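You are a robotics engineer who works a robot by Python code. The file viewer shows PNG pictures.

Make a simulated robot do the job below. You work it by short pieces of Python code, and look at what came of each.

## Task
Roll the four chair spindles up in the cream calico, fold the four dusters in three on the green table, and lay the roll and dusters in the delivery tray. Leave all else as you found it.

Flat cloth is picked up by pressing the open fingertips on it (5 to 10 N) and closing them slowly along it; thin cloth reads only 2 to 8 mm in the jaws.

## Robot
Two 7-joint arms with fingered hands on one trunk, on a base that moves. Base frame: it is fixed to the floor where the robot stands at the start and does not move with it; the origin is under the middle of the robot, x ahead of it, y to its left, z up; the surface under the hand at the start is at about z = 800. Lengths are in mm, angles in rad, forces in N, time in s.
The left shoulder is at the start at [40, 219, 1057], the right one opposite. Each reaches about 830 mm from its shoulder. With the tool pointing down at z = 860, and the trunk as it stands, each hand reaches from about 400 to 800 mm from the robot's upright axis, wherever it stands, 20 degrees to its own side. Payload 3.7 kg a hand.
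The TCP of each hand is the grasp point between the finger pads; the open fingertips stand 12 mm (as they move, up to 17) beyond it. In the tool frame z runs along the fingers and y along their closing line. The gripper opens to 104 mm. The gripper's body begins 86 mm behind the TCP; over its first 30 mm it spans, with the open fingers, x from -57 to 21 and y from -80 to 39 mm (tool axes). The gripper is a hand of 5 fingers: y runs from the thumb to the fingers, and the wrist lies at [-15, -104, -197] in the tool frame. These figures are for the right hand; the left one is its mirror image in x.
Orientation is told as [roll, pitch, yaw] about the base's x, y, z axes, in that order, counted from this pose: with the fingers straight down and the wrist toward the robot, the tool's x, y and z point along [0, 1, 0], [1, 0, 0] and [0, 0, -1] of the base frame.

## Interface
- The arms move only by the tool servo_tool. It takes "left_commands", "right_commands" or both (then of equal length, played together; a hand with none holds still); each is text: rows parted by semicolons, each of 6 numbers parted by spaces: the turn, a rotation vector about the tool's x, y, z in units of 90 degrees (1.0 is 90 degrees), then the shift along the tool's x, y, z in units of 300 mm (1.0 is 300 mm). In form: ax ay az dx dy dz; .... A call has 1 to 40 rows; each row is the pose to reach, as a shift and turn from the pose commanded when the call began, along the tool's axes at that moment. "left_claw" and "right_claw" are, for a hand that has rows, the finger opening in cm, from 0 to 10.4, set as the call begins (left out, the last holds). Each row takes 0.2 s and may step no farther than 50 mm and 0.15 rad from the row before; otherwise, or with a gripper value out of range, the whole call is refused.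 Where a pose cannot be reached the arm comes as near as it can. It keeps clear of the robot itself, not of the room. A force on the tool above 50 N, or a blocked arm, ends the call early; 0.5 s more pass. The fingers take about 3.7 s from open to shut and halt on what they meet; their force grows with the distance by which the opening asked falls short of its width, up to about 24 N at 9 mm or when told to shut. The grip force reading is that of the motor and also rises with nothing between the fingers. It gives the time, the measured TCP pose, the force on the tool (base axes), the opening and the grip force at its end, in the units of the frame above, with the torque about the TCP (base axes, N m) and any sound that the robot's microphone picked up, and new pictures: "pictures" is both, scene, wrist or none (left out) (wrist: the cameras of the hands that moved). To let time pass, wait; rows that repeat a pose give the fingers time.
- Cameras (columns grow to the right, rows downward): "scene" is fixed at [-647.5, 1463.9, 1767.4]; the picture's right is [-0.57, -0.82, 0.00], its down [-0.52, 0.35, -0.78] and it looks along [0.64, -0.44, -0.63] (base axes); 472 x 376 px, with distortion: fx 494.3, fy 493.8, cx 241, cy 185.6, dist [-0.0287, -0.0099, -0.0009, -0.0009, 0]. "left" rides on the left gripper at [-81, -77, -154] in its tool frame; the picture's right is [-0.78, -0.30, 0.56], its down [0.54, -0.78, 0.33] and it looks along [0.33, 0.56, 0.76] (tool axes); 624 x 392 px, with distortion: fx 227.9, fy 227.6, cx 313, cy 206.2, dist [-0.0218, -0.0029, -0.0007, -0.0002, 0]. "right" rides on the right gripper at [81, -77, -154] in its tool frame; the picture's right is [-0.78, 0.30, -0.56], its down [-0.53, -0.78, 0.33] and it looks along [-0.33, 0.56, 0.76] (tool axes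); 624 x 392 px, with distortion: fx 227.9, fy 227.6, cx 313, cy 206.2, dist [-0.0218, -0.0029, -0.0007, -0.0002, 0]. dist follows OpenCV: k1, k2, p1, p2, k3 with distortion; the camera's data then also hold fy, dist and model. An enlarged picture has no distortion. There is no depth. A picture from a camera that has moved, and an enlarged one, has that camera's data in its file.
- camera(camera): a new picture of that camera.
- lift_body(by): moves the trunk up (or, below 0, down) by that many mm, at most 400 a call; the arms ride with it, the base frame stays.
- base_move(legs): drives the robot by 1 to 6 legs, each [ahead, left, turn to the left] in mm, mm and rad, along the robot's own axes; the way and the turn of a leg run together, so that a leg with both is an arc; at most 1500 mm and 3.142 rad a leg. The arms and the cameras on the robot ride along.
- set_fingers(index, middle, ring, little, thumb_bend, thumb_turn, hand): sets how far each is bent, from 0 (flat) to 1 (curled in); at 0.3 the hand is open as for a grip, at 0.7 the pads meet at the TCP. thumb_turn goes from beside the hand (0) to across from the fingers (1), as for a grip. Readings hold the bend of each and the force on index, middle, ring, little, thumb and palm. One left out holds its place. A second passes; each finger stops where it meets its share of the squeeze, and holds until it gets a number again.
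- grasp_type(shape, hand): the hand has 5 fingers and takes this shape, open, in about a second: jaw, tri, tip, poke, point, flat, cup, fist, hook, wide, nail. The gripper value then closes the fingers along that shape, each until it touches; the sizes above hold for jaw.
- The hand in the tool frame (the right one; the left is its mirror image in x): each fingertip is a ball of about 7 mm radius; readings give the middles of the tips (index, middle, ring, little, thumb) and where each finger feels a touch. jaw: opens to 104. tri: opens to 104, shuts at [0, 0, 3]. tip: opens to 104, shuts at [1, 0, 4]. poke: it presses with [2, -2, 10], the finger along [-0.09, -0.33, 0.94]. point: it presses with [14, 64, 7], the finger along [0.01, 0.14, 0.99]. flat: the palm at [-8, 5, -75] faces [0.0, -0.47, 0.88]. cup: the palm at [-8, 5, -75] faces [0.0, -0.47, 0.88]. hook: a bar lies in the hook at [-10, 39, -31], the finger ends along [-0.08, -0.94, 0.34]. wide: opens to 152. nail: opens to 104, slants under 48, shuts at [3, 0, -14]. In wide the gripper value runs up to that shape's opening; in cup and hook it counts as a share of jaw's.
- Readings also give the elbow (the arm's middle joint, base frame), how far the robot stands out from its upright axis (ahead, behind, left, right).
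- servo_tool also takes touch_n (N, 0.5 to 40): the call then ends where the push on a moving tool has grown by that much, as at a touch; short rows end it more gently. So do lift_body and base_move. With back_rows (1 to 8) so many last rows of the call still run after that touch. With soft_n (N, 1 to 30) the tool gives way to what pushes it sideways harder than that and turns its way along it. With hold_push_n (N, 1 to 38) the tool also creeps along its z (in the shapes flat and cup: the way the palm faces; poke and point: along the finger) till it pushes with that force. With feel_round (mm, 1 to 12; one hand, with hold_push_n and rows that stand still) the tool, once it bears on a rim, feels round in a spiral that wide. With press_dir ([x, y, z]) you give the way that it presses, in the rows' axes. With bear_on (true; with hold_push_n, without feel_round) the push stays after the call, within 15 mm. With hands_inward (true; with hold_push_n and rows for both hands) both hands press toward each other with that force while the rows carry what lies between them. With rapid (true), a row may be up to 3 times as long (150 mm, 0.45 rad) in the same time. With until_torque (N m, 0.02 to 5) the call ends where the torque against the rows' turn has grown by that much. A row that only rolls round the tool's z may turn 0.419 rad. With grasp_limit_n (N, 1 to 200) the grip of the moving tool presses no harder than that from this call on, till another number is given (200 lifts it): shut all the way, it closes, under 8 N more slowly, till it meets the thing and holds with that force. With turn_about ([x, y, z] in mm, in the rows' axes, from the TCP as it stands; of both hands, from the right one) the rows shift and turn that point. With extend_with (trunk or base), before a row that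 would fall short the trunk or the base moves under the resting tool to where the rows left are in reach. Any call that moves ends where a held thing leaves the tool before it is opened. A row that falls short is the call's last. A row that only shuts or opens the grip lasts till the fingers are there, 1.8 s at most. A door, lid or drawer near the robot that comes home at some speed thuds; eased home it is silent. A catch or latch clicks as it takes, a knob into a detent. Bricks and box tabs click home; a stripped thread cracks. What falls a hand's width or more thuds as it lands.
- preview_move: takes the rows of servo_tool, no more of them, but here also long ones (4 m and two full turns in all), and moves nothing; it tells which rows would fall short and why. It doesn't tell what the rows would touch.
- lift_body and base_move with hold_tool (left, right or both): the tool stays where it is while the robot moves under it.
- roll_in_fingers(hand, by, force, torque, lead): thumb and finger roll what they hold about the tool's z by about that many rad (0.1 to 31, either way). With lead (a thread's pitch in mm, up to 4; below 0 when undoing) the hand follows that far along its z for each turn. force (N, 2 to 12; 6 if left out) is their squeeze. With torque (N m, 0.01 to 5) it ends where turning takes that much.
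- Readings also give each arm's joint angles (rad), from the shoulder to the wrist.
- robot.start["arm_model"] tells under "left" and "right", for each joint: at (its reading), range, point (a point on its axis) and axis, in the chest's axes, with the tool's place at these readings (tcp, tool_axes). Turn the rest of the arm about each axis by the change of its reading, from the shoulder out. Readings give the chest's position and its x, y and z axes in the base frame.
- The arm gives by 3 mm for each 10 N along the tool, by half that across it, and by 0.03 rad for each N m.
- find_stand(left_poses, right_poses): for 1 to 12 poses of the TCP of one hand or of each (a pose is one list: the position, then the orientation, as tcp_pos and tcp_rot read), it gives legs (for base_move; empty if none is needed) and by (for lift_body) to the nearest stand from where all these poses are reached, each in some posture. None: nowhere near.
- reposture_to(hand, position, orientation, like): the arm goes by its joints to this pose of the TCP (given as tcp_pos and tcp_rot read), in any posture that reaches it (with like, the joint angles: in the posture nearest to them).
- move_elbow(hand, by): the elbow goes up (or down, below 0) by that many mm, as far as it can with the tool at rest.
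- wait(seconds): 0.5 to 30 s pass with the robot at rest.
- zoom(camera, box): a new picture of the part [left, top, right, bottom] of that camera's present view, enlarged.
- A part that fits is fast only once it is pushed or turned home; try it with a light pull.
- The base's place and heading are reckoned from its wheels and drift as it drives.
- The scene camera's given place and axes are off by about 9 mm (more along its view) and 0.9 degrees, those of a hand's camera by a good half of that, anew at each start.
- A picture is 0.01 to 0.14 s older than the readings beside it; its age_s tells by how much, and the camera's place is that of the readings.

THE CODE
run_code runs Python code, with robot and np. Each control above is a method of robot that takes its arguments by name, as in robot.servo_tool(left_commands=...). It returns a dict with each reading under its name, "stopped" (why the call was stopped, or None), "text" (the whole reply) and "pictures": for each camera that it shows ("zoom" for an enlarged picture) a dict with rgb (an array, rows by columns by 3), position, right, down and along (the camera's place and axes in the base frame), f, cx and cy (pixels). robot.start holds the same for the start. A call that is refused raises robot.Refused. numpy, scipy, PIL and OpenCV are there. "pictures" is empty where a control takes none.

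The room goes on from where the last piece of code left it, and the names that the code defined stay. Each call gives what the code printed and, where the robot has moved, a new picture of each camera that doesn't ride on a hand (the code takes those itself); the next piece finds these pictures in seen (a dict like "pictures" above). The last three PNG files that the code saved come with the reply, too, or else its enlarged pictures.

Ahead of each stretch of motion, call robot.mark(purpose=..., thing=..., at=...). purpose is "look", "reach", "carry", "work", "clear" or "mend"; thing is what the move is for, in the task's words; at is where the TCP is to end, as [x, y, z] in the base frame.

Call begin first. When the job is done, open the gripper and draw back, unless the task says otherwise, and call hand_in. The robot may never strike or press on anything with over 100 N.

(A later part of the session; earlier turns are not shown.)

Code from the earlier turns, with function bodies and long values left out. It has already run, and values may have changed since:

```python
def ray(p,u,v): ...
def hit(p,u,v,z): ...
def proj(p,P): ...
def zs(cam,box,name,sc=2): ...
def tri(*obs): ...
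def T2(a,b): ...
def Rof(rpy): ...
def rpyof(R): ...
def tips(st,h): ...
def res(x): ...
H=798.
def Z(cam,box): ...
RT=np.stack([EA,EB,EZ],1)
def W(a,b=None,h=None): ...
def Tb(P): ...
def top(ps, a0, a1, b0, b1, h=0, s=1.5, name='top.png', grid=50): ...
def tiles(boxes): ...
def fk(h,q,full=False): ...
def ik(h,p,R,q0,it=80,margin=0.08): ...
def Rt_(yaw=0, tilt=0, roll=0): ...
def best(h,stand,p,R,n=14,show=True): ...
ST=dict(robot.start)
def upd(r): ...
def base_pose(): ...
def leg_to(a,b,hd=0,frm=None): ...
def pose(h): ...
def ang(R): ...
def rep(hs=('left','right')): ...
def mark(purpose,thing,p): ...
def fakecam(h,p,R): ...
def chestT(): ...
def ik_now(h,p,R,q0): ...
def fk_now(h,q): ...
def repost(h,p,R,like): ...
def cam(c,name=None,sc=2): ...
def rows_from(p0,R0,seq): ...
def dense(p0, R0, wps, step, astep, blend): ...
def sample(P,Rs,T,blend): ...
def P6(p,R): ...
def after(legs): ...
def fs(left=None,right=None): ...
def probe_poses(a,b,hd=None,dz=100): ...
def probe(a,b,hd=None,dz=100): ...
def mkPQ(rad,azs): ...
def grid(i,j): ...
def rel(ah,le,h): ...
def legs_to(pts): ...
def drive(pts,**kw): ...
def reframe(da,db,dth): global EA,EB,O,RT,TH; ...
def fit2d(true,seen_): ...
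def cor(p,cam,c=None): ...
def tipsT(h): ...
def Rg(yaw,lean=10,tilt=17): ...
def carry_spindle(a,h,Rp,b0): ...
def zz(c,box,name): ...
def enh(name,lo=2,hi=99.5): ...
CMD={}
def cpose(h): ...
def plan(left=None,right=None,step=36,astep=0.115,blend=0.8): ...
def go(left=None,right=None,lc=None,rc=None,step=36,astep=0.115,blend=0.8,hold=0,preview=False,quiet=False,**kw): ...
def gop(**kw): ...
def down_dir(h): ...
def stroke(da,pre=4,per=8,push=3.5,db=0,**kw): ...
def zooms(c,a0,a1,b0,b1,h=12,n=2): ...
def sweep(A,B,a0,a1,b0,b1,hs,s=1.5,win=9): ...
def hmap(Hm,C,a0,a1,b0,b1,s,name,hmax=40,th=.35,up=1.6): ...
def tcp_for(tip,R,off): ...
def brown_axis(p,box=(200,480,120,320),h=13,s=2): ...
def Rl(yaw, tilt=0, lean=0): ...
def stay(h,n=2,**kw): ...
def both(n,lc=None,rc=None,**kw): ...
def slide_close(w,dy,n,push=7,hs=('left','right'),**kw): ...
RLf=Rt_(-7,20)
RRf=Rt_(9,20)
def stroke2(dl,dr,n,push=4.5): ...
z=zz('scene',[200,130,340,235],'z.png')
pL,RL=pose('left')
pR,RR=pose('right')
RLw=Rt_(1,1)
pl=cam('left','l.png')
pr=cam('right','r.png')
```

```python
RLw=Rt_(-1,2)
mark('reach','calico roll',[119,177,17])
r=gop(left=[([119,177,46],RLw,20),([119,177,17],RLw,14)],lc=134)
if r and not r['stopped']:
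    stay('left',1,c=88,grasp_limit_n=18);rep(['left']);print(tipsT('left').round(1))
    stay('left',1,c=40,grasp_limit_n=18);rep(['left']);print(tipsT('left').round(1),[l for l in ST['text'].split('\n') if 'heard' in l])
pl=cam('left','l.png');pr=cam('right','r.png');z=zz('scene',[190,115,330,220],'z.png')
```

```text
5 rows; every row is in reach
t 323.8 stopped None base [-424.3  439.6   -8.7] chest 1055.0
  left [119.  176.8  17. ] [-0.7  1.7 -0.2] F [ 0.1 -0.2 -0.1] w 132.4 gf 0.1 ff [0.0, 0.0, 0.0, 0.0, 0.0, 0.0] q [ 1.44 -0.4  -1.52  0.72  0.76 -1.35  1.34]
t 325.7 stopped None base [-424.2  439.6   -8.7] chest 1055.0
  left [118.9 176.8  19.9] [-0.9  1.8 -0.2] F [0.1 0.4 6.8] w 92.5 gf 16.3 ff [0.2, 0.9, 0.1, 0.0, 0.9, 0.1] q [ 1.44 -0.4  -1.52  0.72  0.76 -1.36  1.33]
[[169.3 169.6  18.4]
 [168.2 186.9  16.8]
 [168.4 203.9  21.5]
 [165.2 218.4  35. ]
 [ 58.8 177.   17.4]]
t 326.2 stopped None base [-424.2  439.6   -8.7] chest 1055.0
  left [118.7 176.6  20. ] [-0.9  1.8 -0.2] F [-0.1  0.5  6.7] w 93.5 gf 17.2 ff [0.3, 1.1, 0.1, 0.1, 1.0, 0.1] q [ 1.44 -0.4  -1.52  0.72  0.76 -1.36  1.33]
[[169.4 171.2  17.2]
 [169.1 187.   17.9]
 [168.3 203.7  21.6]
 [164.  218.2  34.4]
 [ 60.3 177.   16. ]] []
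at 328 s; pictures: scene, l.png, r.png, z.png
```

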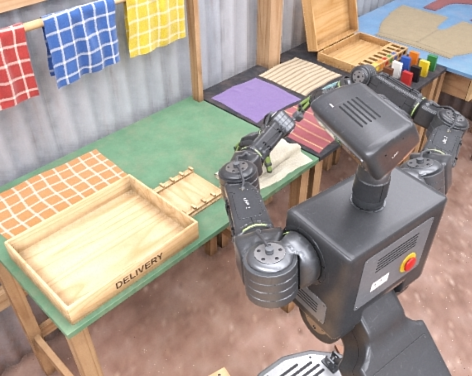

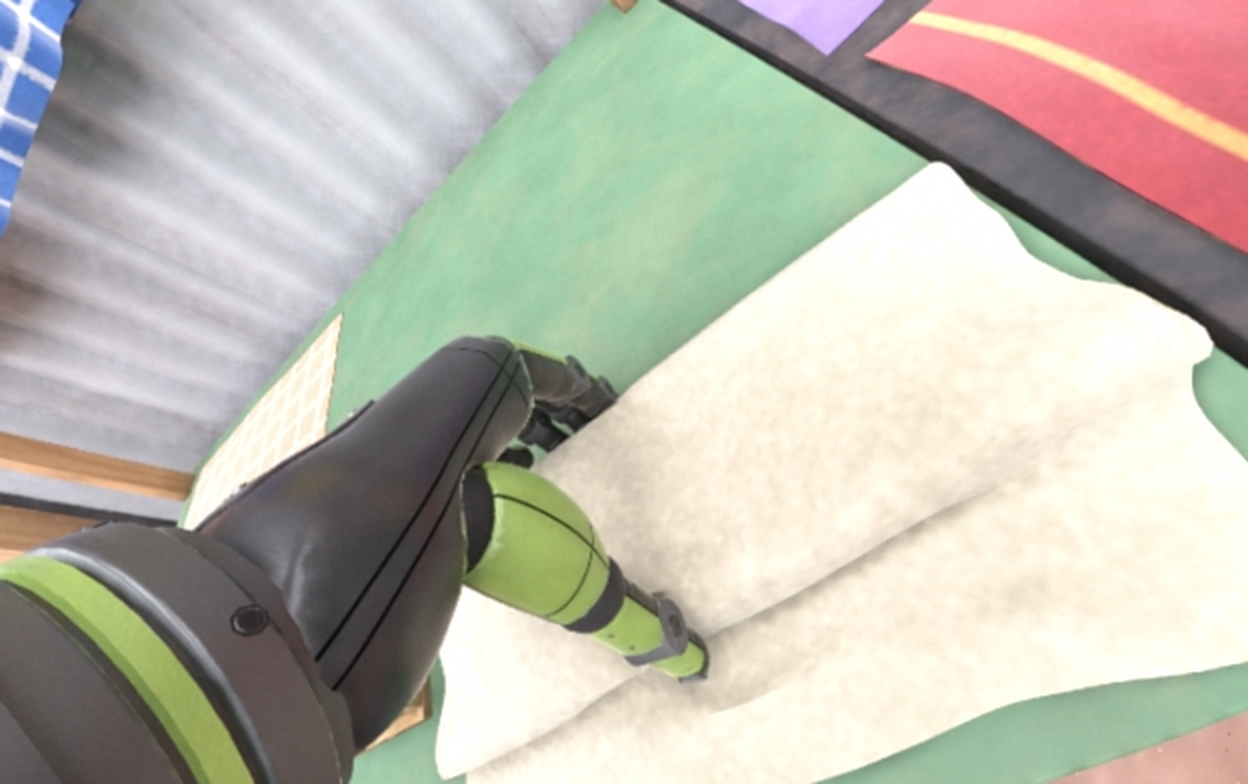

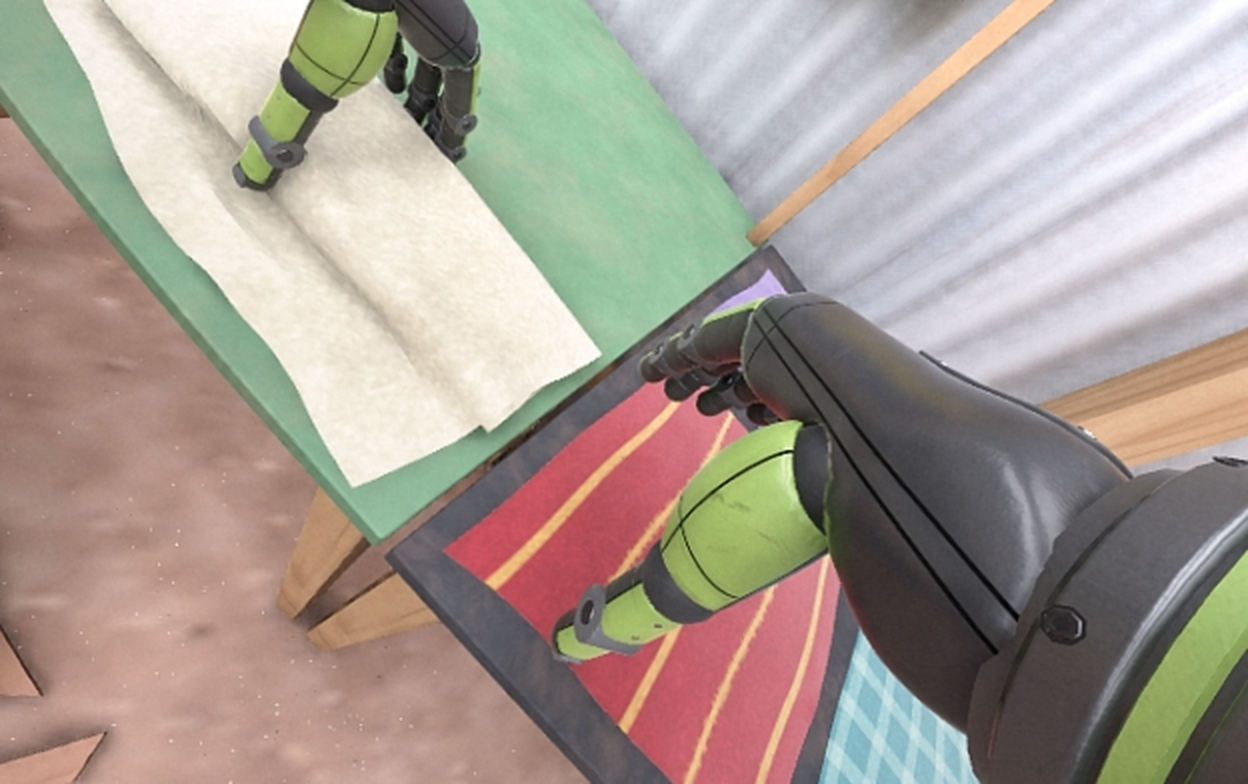

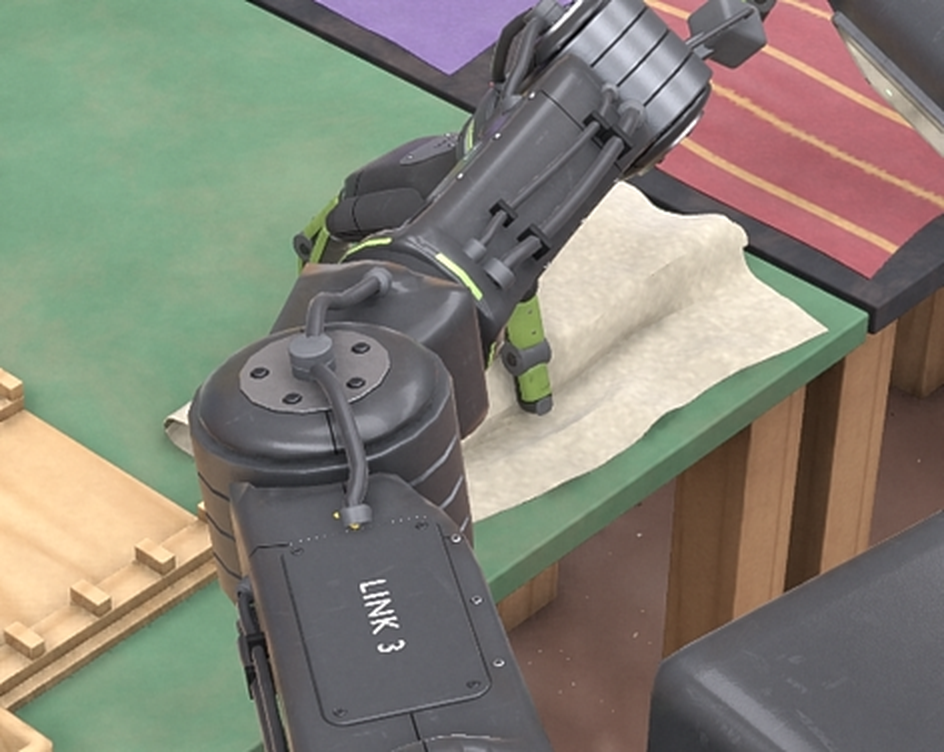

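```python
CMD.clear();print(ST['text'][:1200])
stay('left',1,c=109)
pL,RL=pose('left');rep(['left'])
r=go(left=[([116,177,9],RLw,3)],touch_n=2,blend=0.3);print(tipsT('left').round(1))
```

```text
t: 326.2
left_tcp_pos: [384.1, 700.0, 818.0]
left_tcp_rot: [-0.003, -0.032, 0.173]
left_force: [-0.2, 0.5, 6.7]
left_mean force: [-0.22, 0.56, 6.16]
left_moment: [0.05, 0.18, -0.02]
left_gripper_width: 93.5
left_gripper_force: 17.2
left_shape: wide
left_bend: [0.36, 0.37, 0.38, 0.43, 0.32, 0.98]
left_finger forces: [0.3, 1.1, 0.1, 0.1, 1.0, 0.1]
left_fingertips: [[-4.6, 50.6, 4.4], [11.2, 50.1, 3.7], [27.9, 49.1, -0.1], [42.3, 45.0, -13.1], [-0.6, -58.5, 2.1]]
left_touch: [-, [10.9, 43.9, 3.7], -, -, [-0.1, -52.0, 0.6]]
left_joint angles: [1.443, -0.396, -1.515, 0.721, 0.763, -1.356, 1.332]
left_elbow: [119.0, 946.1, 1020.0]
right_tcp_pos: [362.5, 468.9, 886.6]
right_tcp_rot: [0.004, -0.099, 0.574]
right_force: [-0.4, 0.1, -0.1]
right_mean force: [-0.31, 0.13, 0.03]
right_moment: [-0.02, -0.05, -0.02]
right_gripper_width: 95.2
right_gripper_force: 0.1
right_shape: jaw
right_bend: [0.32, 0.3, 0.3, 0.3, 0.34, 0.97]
right_finger forces: [0.1, 0.0, 0.1, 0.0, 0.0, 0.0]
right_fingertips: [[5.7, 58.0, 1.9], [-11.2, 59.9, 3.3], [-28.5, 60.3, 0.6], [-44.2, 57.3, -19.2], [0.5, -59.0, 2.2]]
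right_joint angles: [1.246, 1.21, -1.065, 1.414, 1.716, -1.061, -0.424]
right_elbow: [-18.1, 352.0, 102
t 332.8 stopped None base [-424.3  439.6   -8.7] chest 1055.0
  left [118.9 176.5  19.9] [-0.9  1.9 -0.2] F [ 0.1 -0.2  0.1] w 107.7 gf 0.1 ff [0.0, 0.1, 0.0, 0.1, 0.1, 0.1] q [ 1.44 -0.39 -1.52  0.72  0.76 -1.36  1.34]
t 334.4 stopped stopped in row 4 (left hand): the force on the tool changed by as much as was asked; the commanded pose now lies on the row's line, as far along as the tool got base [-424.3  439.6   -8.7] chest 1055.0
  left [117.9 176.   12.4] [-0.9  1.8 -0.2] F [ 0.2 -0.   0.7] w 109.6 gf 0.0 ff [0.0, 0.0, 0.0, 0.0, 0.0, 0.0] q [ 1.43 -0.4  -1.52  0.72  0.75 -1.35  1.34]
[[177.8 169.3  13.9]
 [179.4 185.3  11.3]
 [180.3 202.   16.2]
 [178.1 218.3  34.9]
 [ 55.7 177.5  10.3]]
at 335 s; pictures: scene
```

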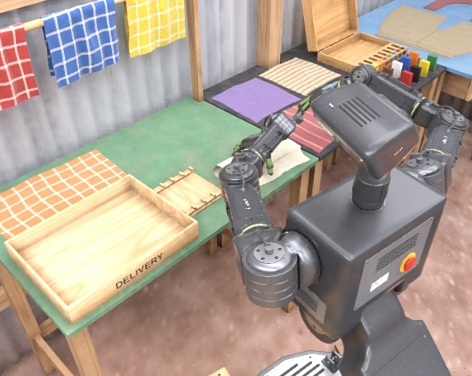

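```python
mark('reach','calico roll',[117,176,14.5])
r=go(left=[([117,176,14.5],RLw,3)],lc=40,grasp_limit_n=20,hold=4);print(tipsT('left').round(1),ST['left_touch'] if 'left_touch' in ST else '')
mark('carry','calico roll',[110,182,34])
r=gop(left=[([116,177,24],RLw,4),([110,182,36],RLw,6)]);print(tipsT('left').round(1))
pl=cam('left','l.png');pr=cam('right','r.png');z=zz('scene',[190,115,330,220],'z.png')
```

```text
t 338.0 stopped None base [-424.3  439.6   -8.7] chest 1055.0
  left [117.7 177.4  15. ] [-0.8  2.1 -0.2] F [ 1.8 -0.   2.8] w 33.1 gf 0.1 ff [0.2, 0.1, 0.1, 0.1, 3.3, 0.0] q [ 1.43 -0.39 -1.52  0.74  0.74 -1.36  1.35]
[[138.5 171.1  11.6]
 [136.1 187.8  12.4]
 [141.9 204.1  15. ]
 [175.3 219.6  36.3]
 [ 92.  177.6  11.6]] [None, None, None, None, [-3.9, -28.5, 12.3]]
7 rows; every row is in reach
t 340.2 stopped None base [-424.3  439.5   -8.7] chest 1055.0
  left [110.2 182.9  35.9] [-0.9  2.2 -0.2] F [ 0.  -0.4 -2.1] w 31.9 gf 0.6 ff [0.2, 0.1, 0.0, 0.0, 0.0, 0.0] q [ 1.46 -0.34 -1.49  0.85  0.75 -1.43  1.37]
[[131.  176.6  32.5]
 [128.1 193.8  33.9]
 [135.9 209.7  36.3]
 [163.  225.5  55. ]
 [ 80.7 183.5  31.7]]
at 342 s; pictures: scene, l.png, r.png, z.png
```

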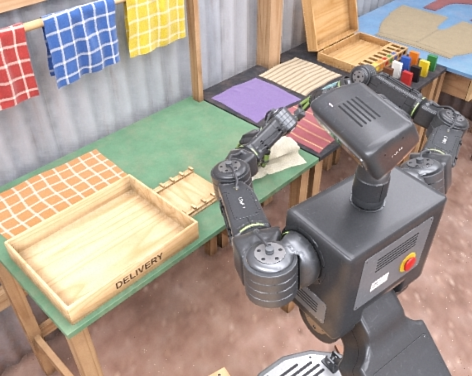

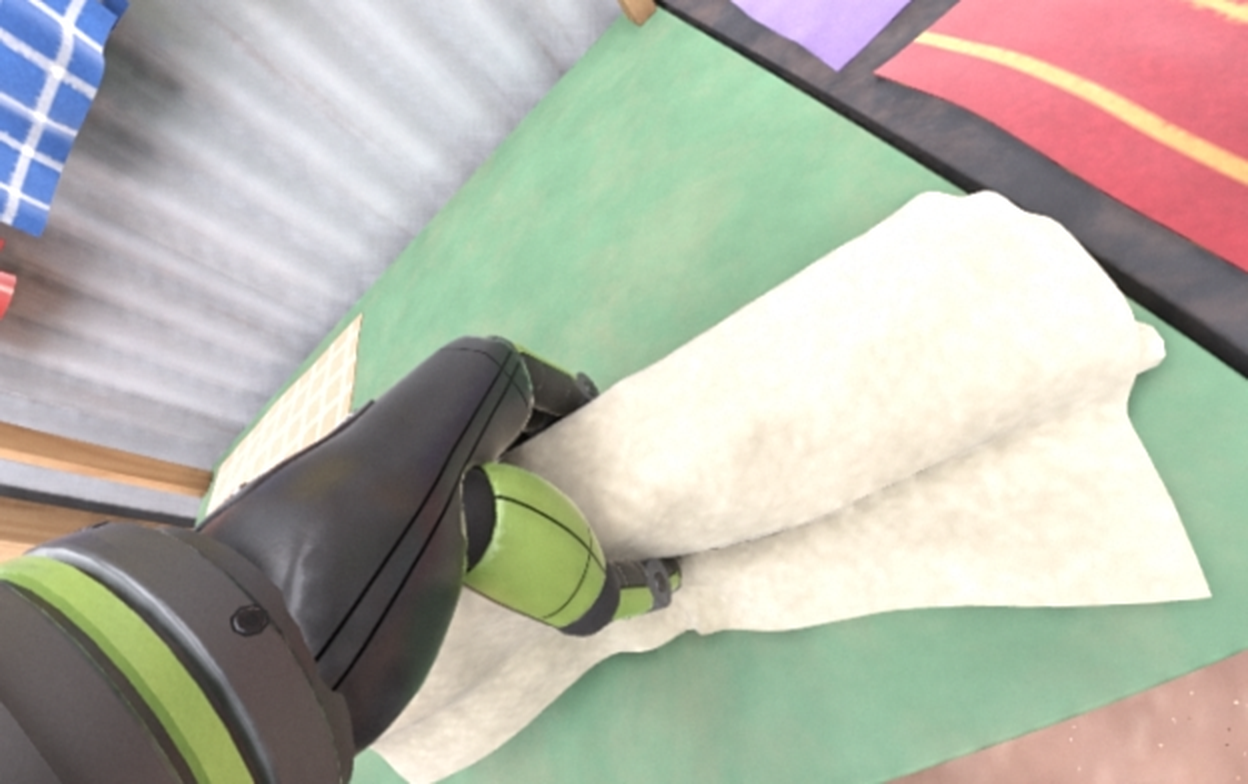

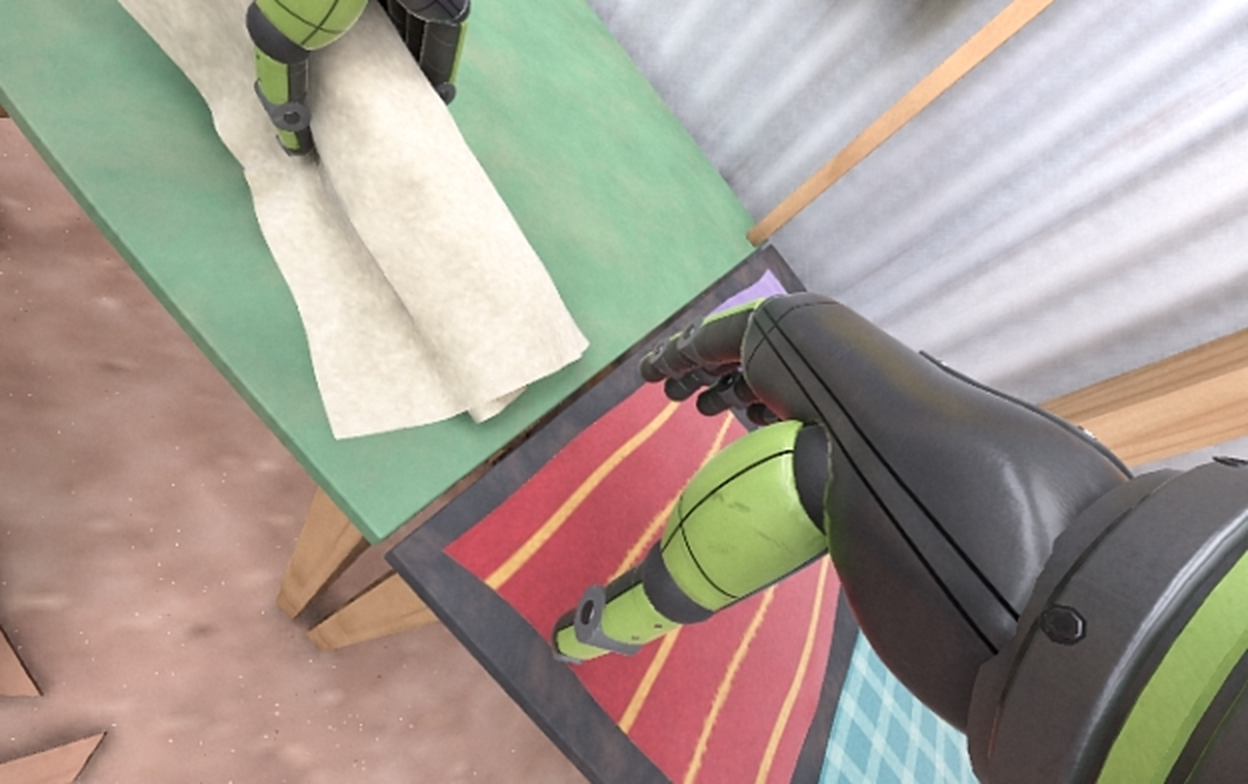

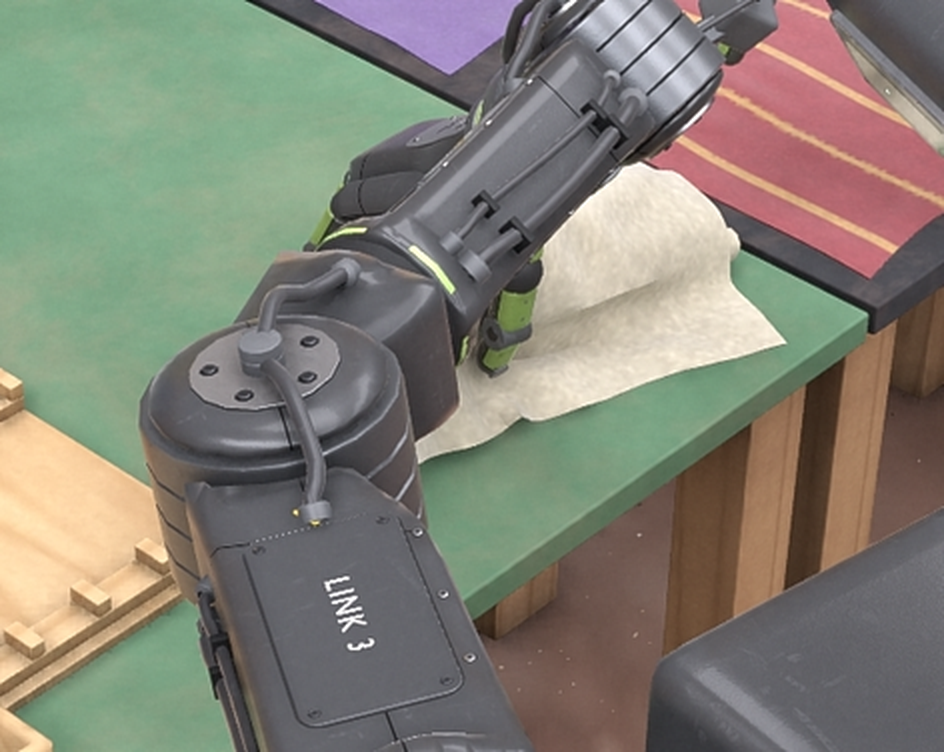

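```python
CMD.clear()
stay('left',3,c=5,grasp_limit_n=12);rep(['left']);print(tipsT('left').round(1),ST['left_touch'],ST['left_moment'])
pl=cam('left','l.png');pr=cam('right','r.png');z=zz('right',[80,0,340,240],'z.png')
```

```text
t 346.1 stopped None base [-424.3  439.6   -8.7] chest 1055.0
  left [110.1 182.7  35.7] [-0.9  2.2 -0.1] F [-0.2 -0.3 -2.1] w 30.6 gf 11.8 ff [0.9, 0.0, 0.0, 0.0, 0.2, 0.0] q [ 1.46 -0.34 -1.49  0.85  0.75 -1.43  1.37]
[[131.  176.4  32.3]
 [126.  193.5  33.2]
 [131.  208.9  37. ]
 [150.2 224.1  49.1]
 [ 86.7 183.4  33.2]] [[-7.9, 22.3, -7.5], None, None, None, None] [0.07, -0.01, 0.0]
at 348 s; pictures: scene, l.png, r.png, z.png
```

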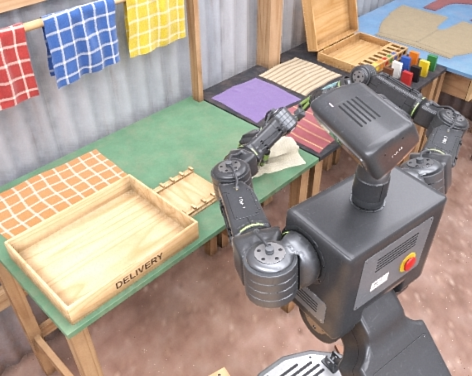

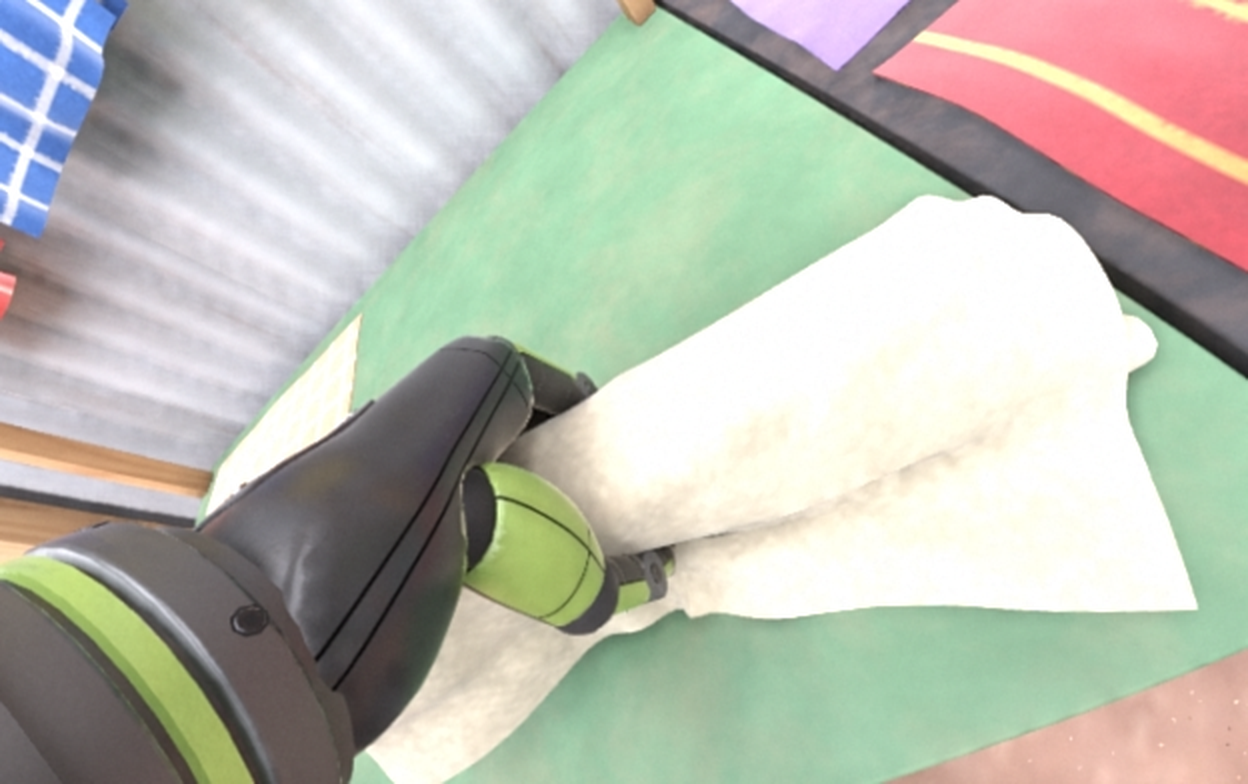

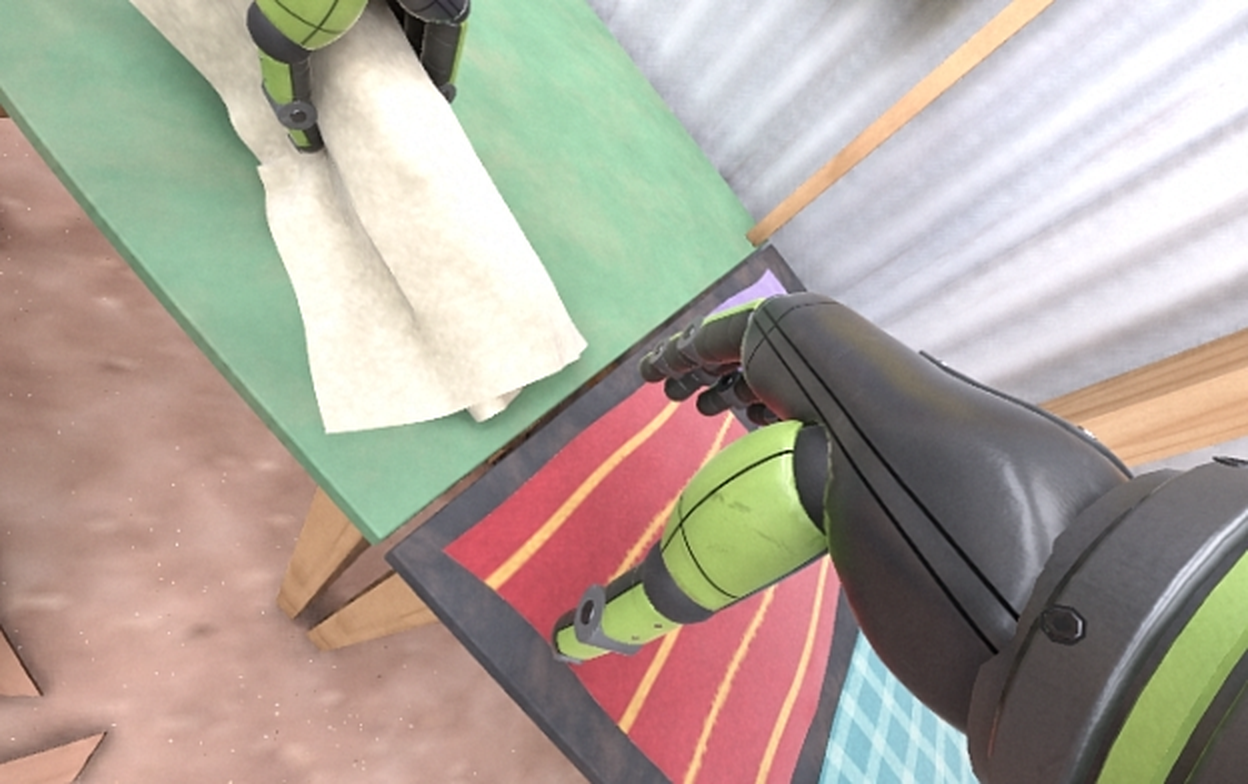

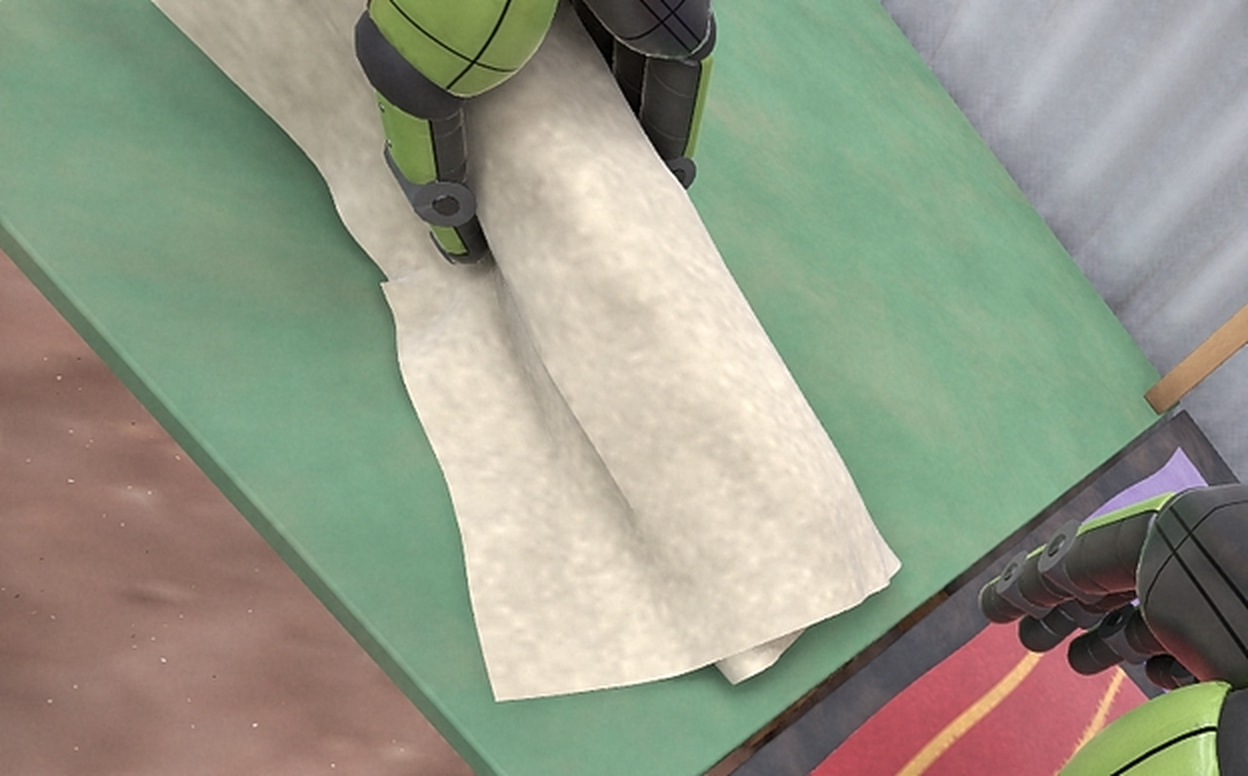

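```python
mark('carry','calico roll',[115,300,140])
r=gop(left=[([108,186,62],RLw,12),([105,210,115],Rt_(-1,2),18),([110,290,140],Rt_(-1,2),22)])
print(ST['left_moment'])
pl=cam('left','l.png');pr=cam('right','r.png');z=zz('scene',[130,80,330,220],'z.png')
```

```text
11 rows; every row is in reach
t 351.1 stopped None base [-424.2  439.6   -8.7] chest 1054.1
  left [111.  290.4 140.9] [-0.8  1.7  0.3] F [ 0.3 -0.3 -2.4] w 30.2 gf 11.9 ff [0.8, 0.0, 0.1, 0.0, 0.2, 0.0] q [ 1.7   0.04 -1.49  1.35  1.01 -1.6   1.41]
[0.1, 0.03, 0.01]
at 353 s; pictures: scene, l.png, r.png, z.png
```

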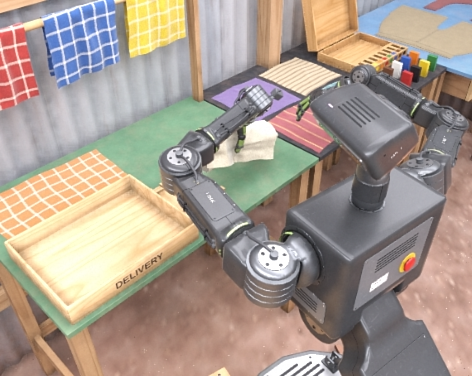

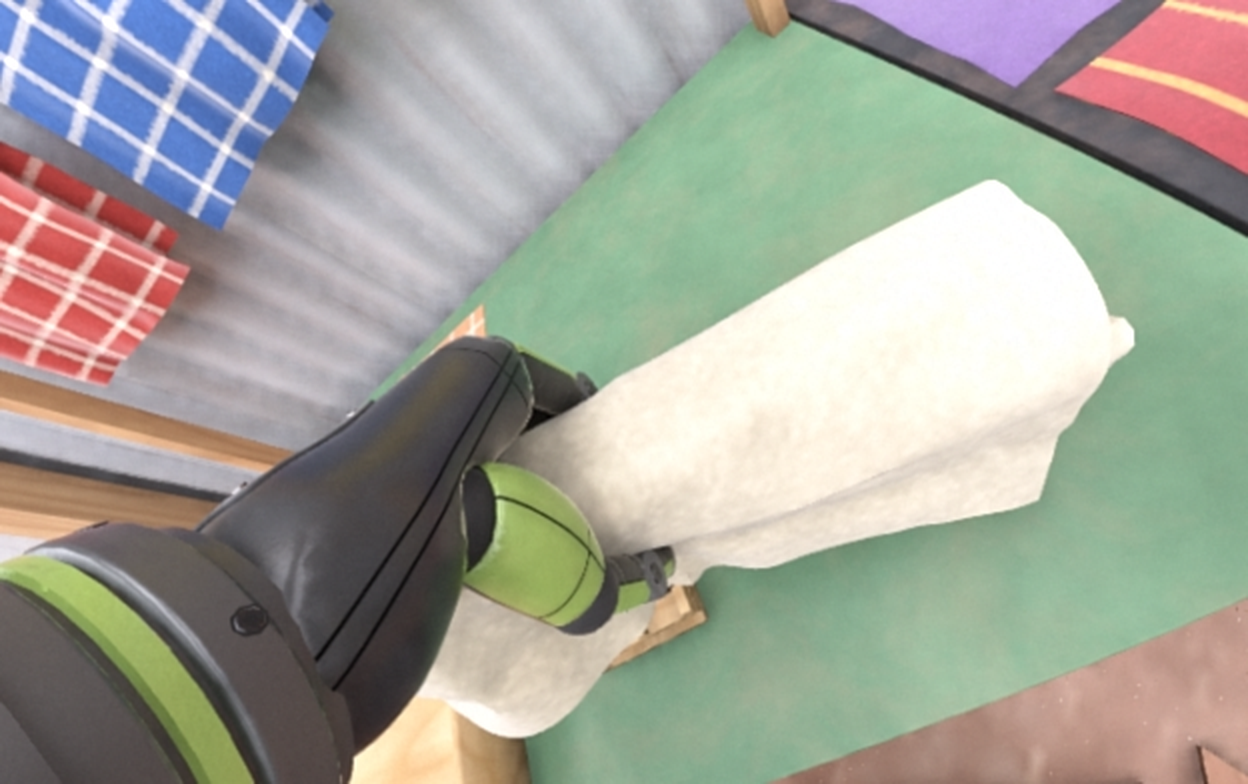

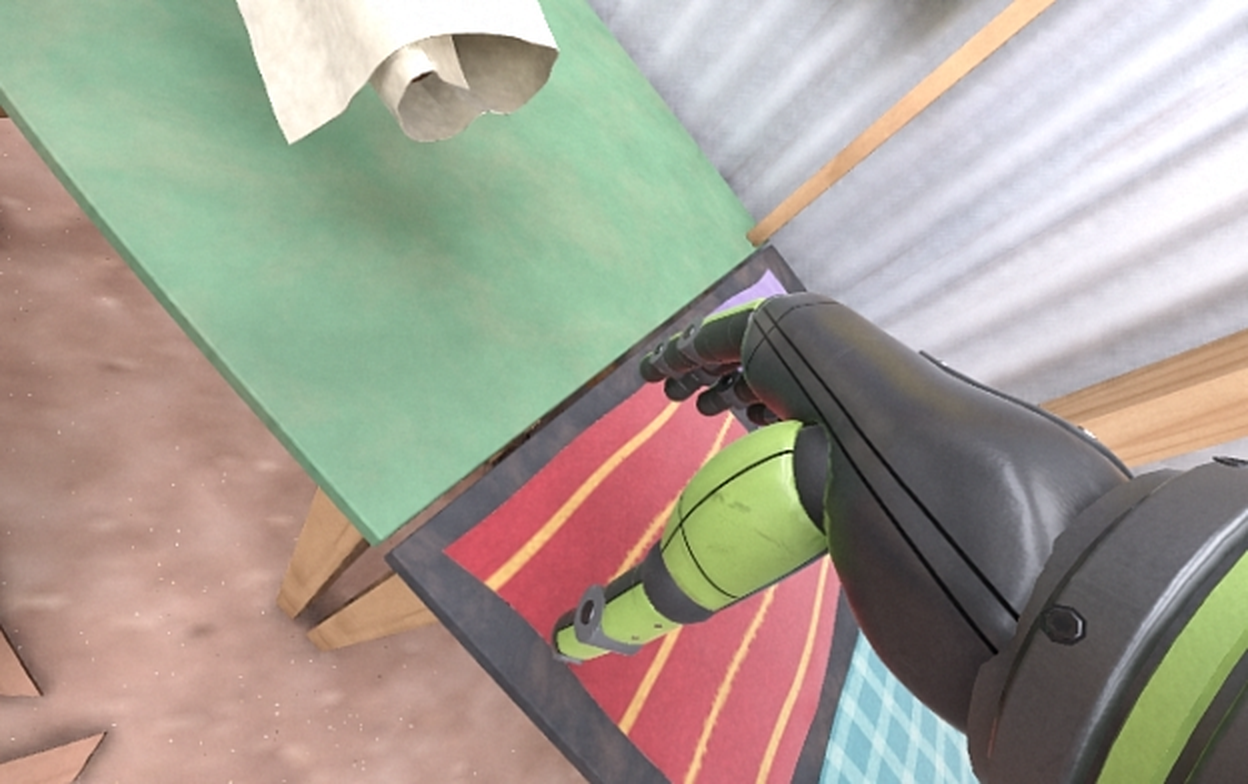

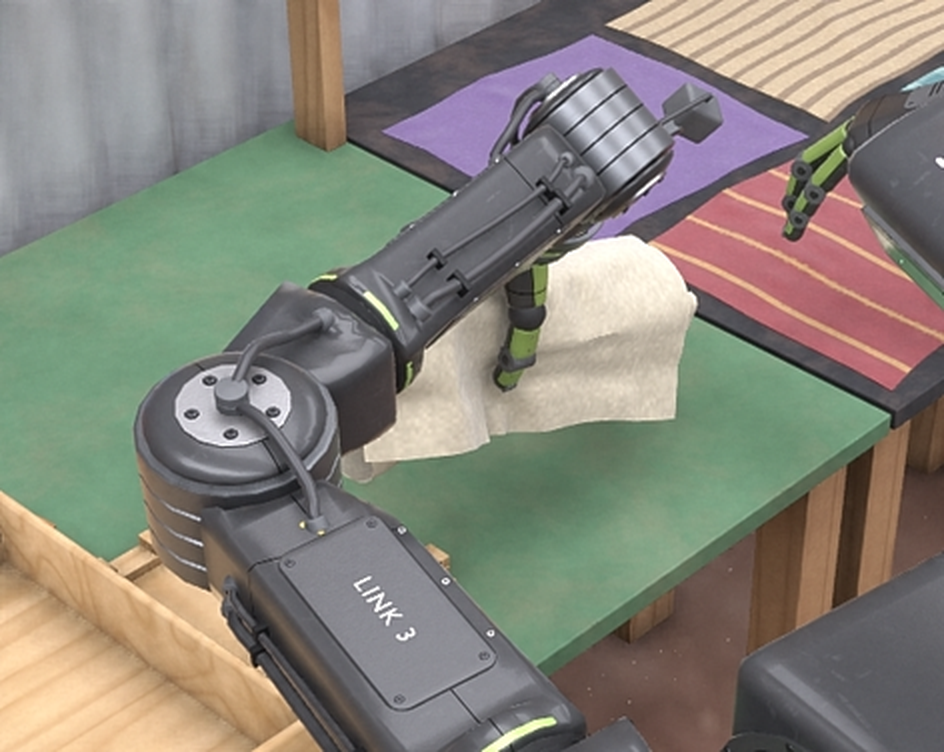

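```python
mark('carry','calico roll',[248,734,128])
r=gop(left=[([135,400,152],Rt_(-1,2),26),([215,640,152],Rt_(0,3),30),([248,734,130],Rt_(0,4),20)])
print(ST['left_moment'])
pl=cam('left','l.png');z=zz('scene',[0,130,210,330],'z.png');top([pl],0,400,480,950,60,1.9,'top.png')
```

```text
20 rows; every row is in reach
t 358.5 stopped None base [-424.2  439.6   -8.7] chest 1054.8
  left [249.5 732.3 128.7] [-0.   4.2 -0.4] F [-0.2 -0.2 -2.3] w 30.2 gf 11.8 ff [0.8, 0.0, 0.0, 0.0, 0.2, 0.0] q [ 1.59  1.   -1.4   1.37  1.18 -1.13  0.57]
[0.09, -0.02, 0.0]
at 360 s; pictures: scene, l.png, z.png, top.png
```

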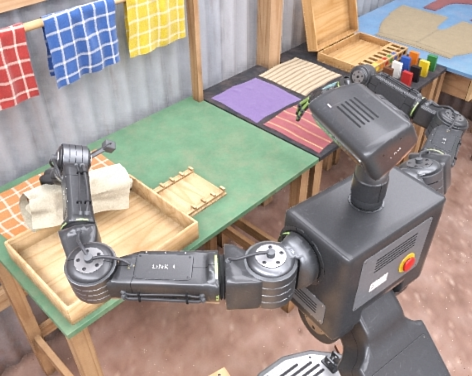

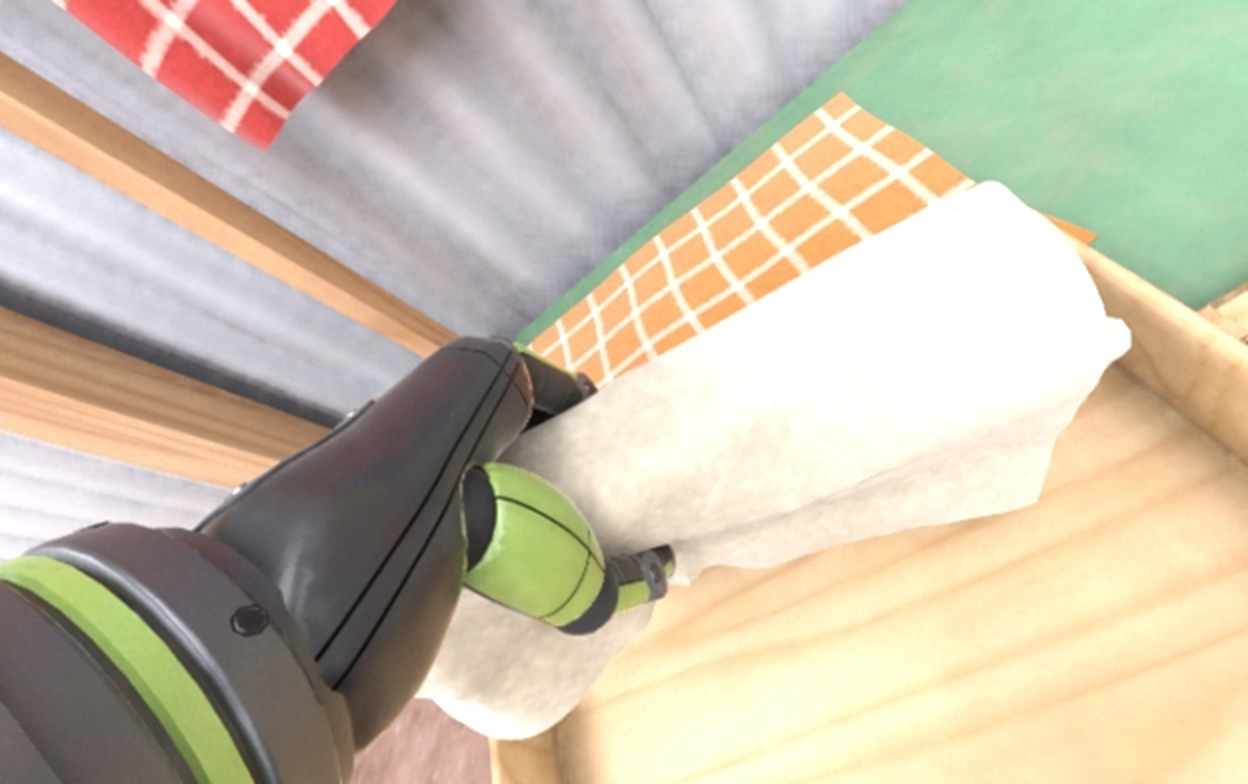

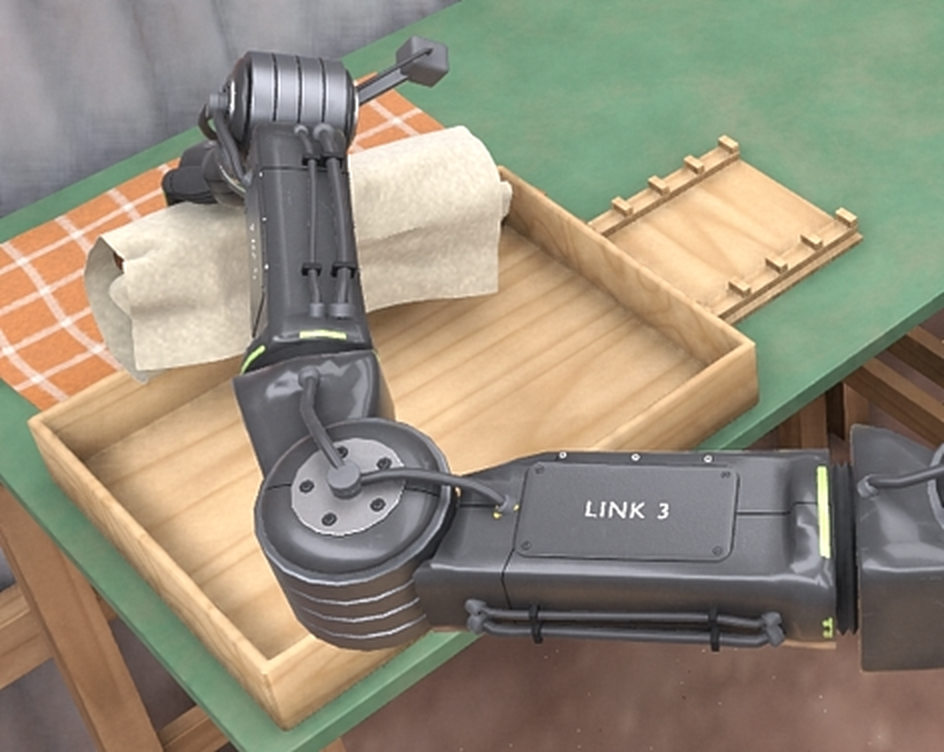

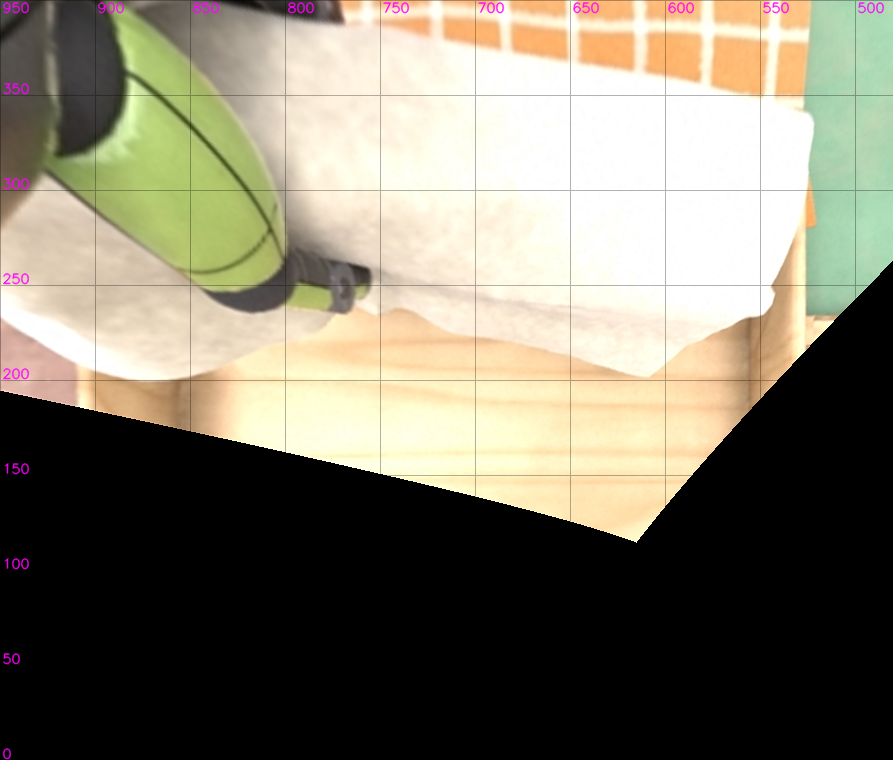

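```python
for o in(((1037,501),(497,291)),((1130,340),(511,186)),((995,182),(463,128))):
    X,e=tri((pl,o[0][0]/2,o[0][1]/2),(z,o[1][0]/2,o[1][1]/2));print(Tb(X).round(1),e)
def hitb(p,u,v,b):
    o,d=ray(p,u,v);o=Tb(o);d=d@RT;return o+d*(b-o[1])/d[1]
def hita(p,u,v,a):
    o,d=ray(p,u,v);o=Tb(o);d=d@RT;return o+d*(a-o[0])/d[0]
for uv in((145,382),(103,237),(86,270),(132,370),(120,262)):
    print(uv,[hitb(z,uv[0]/2,uv[1]/2,b).round().tolist() for b in(850,870)])
for uv in((30,420),(268,672),(755,342),(500,168)):print(Tb(hit(z,uv[0]/2,uv[1]/2,H+60)).round())
z2=zz('scene',[10,160,80,240],'z2.png')
```

```text
[204.4 606.9  46.5] [1.7, 1.7]
[215.7 575.4 120.8] [0.6, 0.6]
[263.  577.3 151.2] [0.3, 0.3]
(145, 382) [[261.0, 850.0, 87.0], [190.0, 870.0, 149.0]]
(103, 237) [[237.0, 850.0, 228.0], [168.0, 870.0, 281.0]]
(86, 270) [[296.0, 850.0, 166.0], [223.0, 870.0, 222.0]]
(132, 370) [[279.0, 850.0, 86.0], [207.0, 870.0, 148.0]]
(120, 262) [[222.0, 850.0, 217.0], [155.0, 870.0, 270.0]]
[314. 913.  60.]
[ 14. 913.  60.]
[ 14. 523.  60.]
[309. 527.  60.]
at 362 s; pictures: z2.png
```

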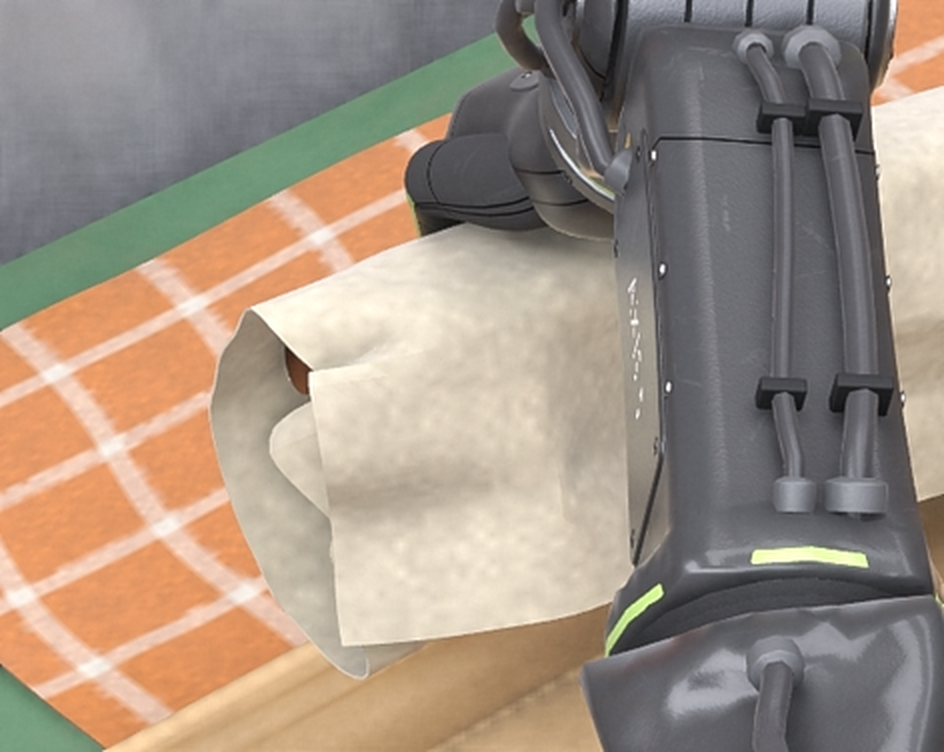

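```python
Rw0=Rt_(-2,4)
mark('carry','calico roll',[216,732,27])
r=gop(left=[([270,732,100],Rw0,16),([264,732,86],Rw0,10),([244,732,60],Rw0,9),([226,732,39],Rw0,8),([217,732,28],Rw0,6)],blend=0.6)
print(tipsT('left').round(1))
pl=cam('left','l.png');z=zz('scene',[0,150,180,300],'z.png')
```

```text
15 rows; every row is in reach
t 366.0 stopped None base [-424.2  439.6   -8.7] chest 1054.8
  left [219.  730.6  27.4] [-2.   4.1 -0.5] F [ 0.6 -0.2 -1.3] w 30.2 gf 12.1 ff [0.6, 0.0, 0.0, 0.0, 0.3, 0.0] q [ 1.41  1.09 -1.47  1.53  1.06 -0.93  0.71]
[[240.5 724.3  25.1]
 [235.2 741.   25.3]
 [238.1 757.4  28. ]
 [260.3 771.2  42.3]
 [195.9 731.5  24. ]]
at 367 s; pictures: scene, l.png, z.png
```

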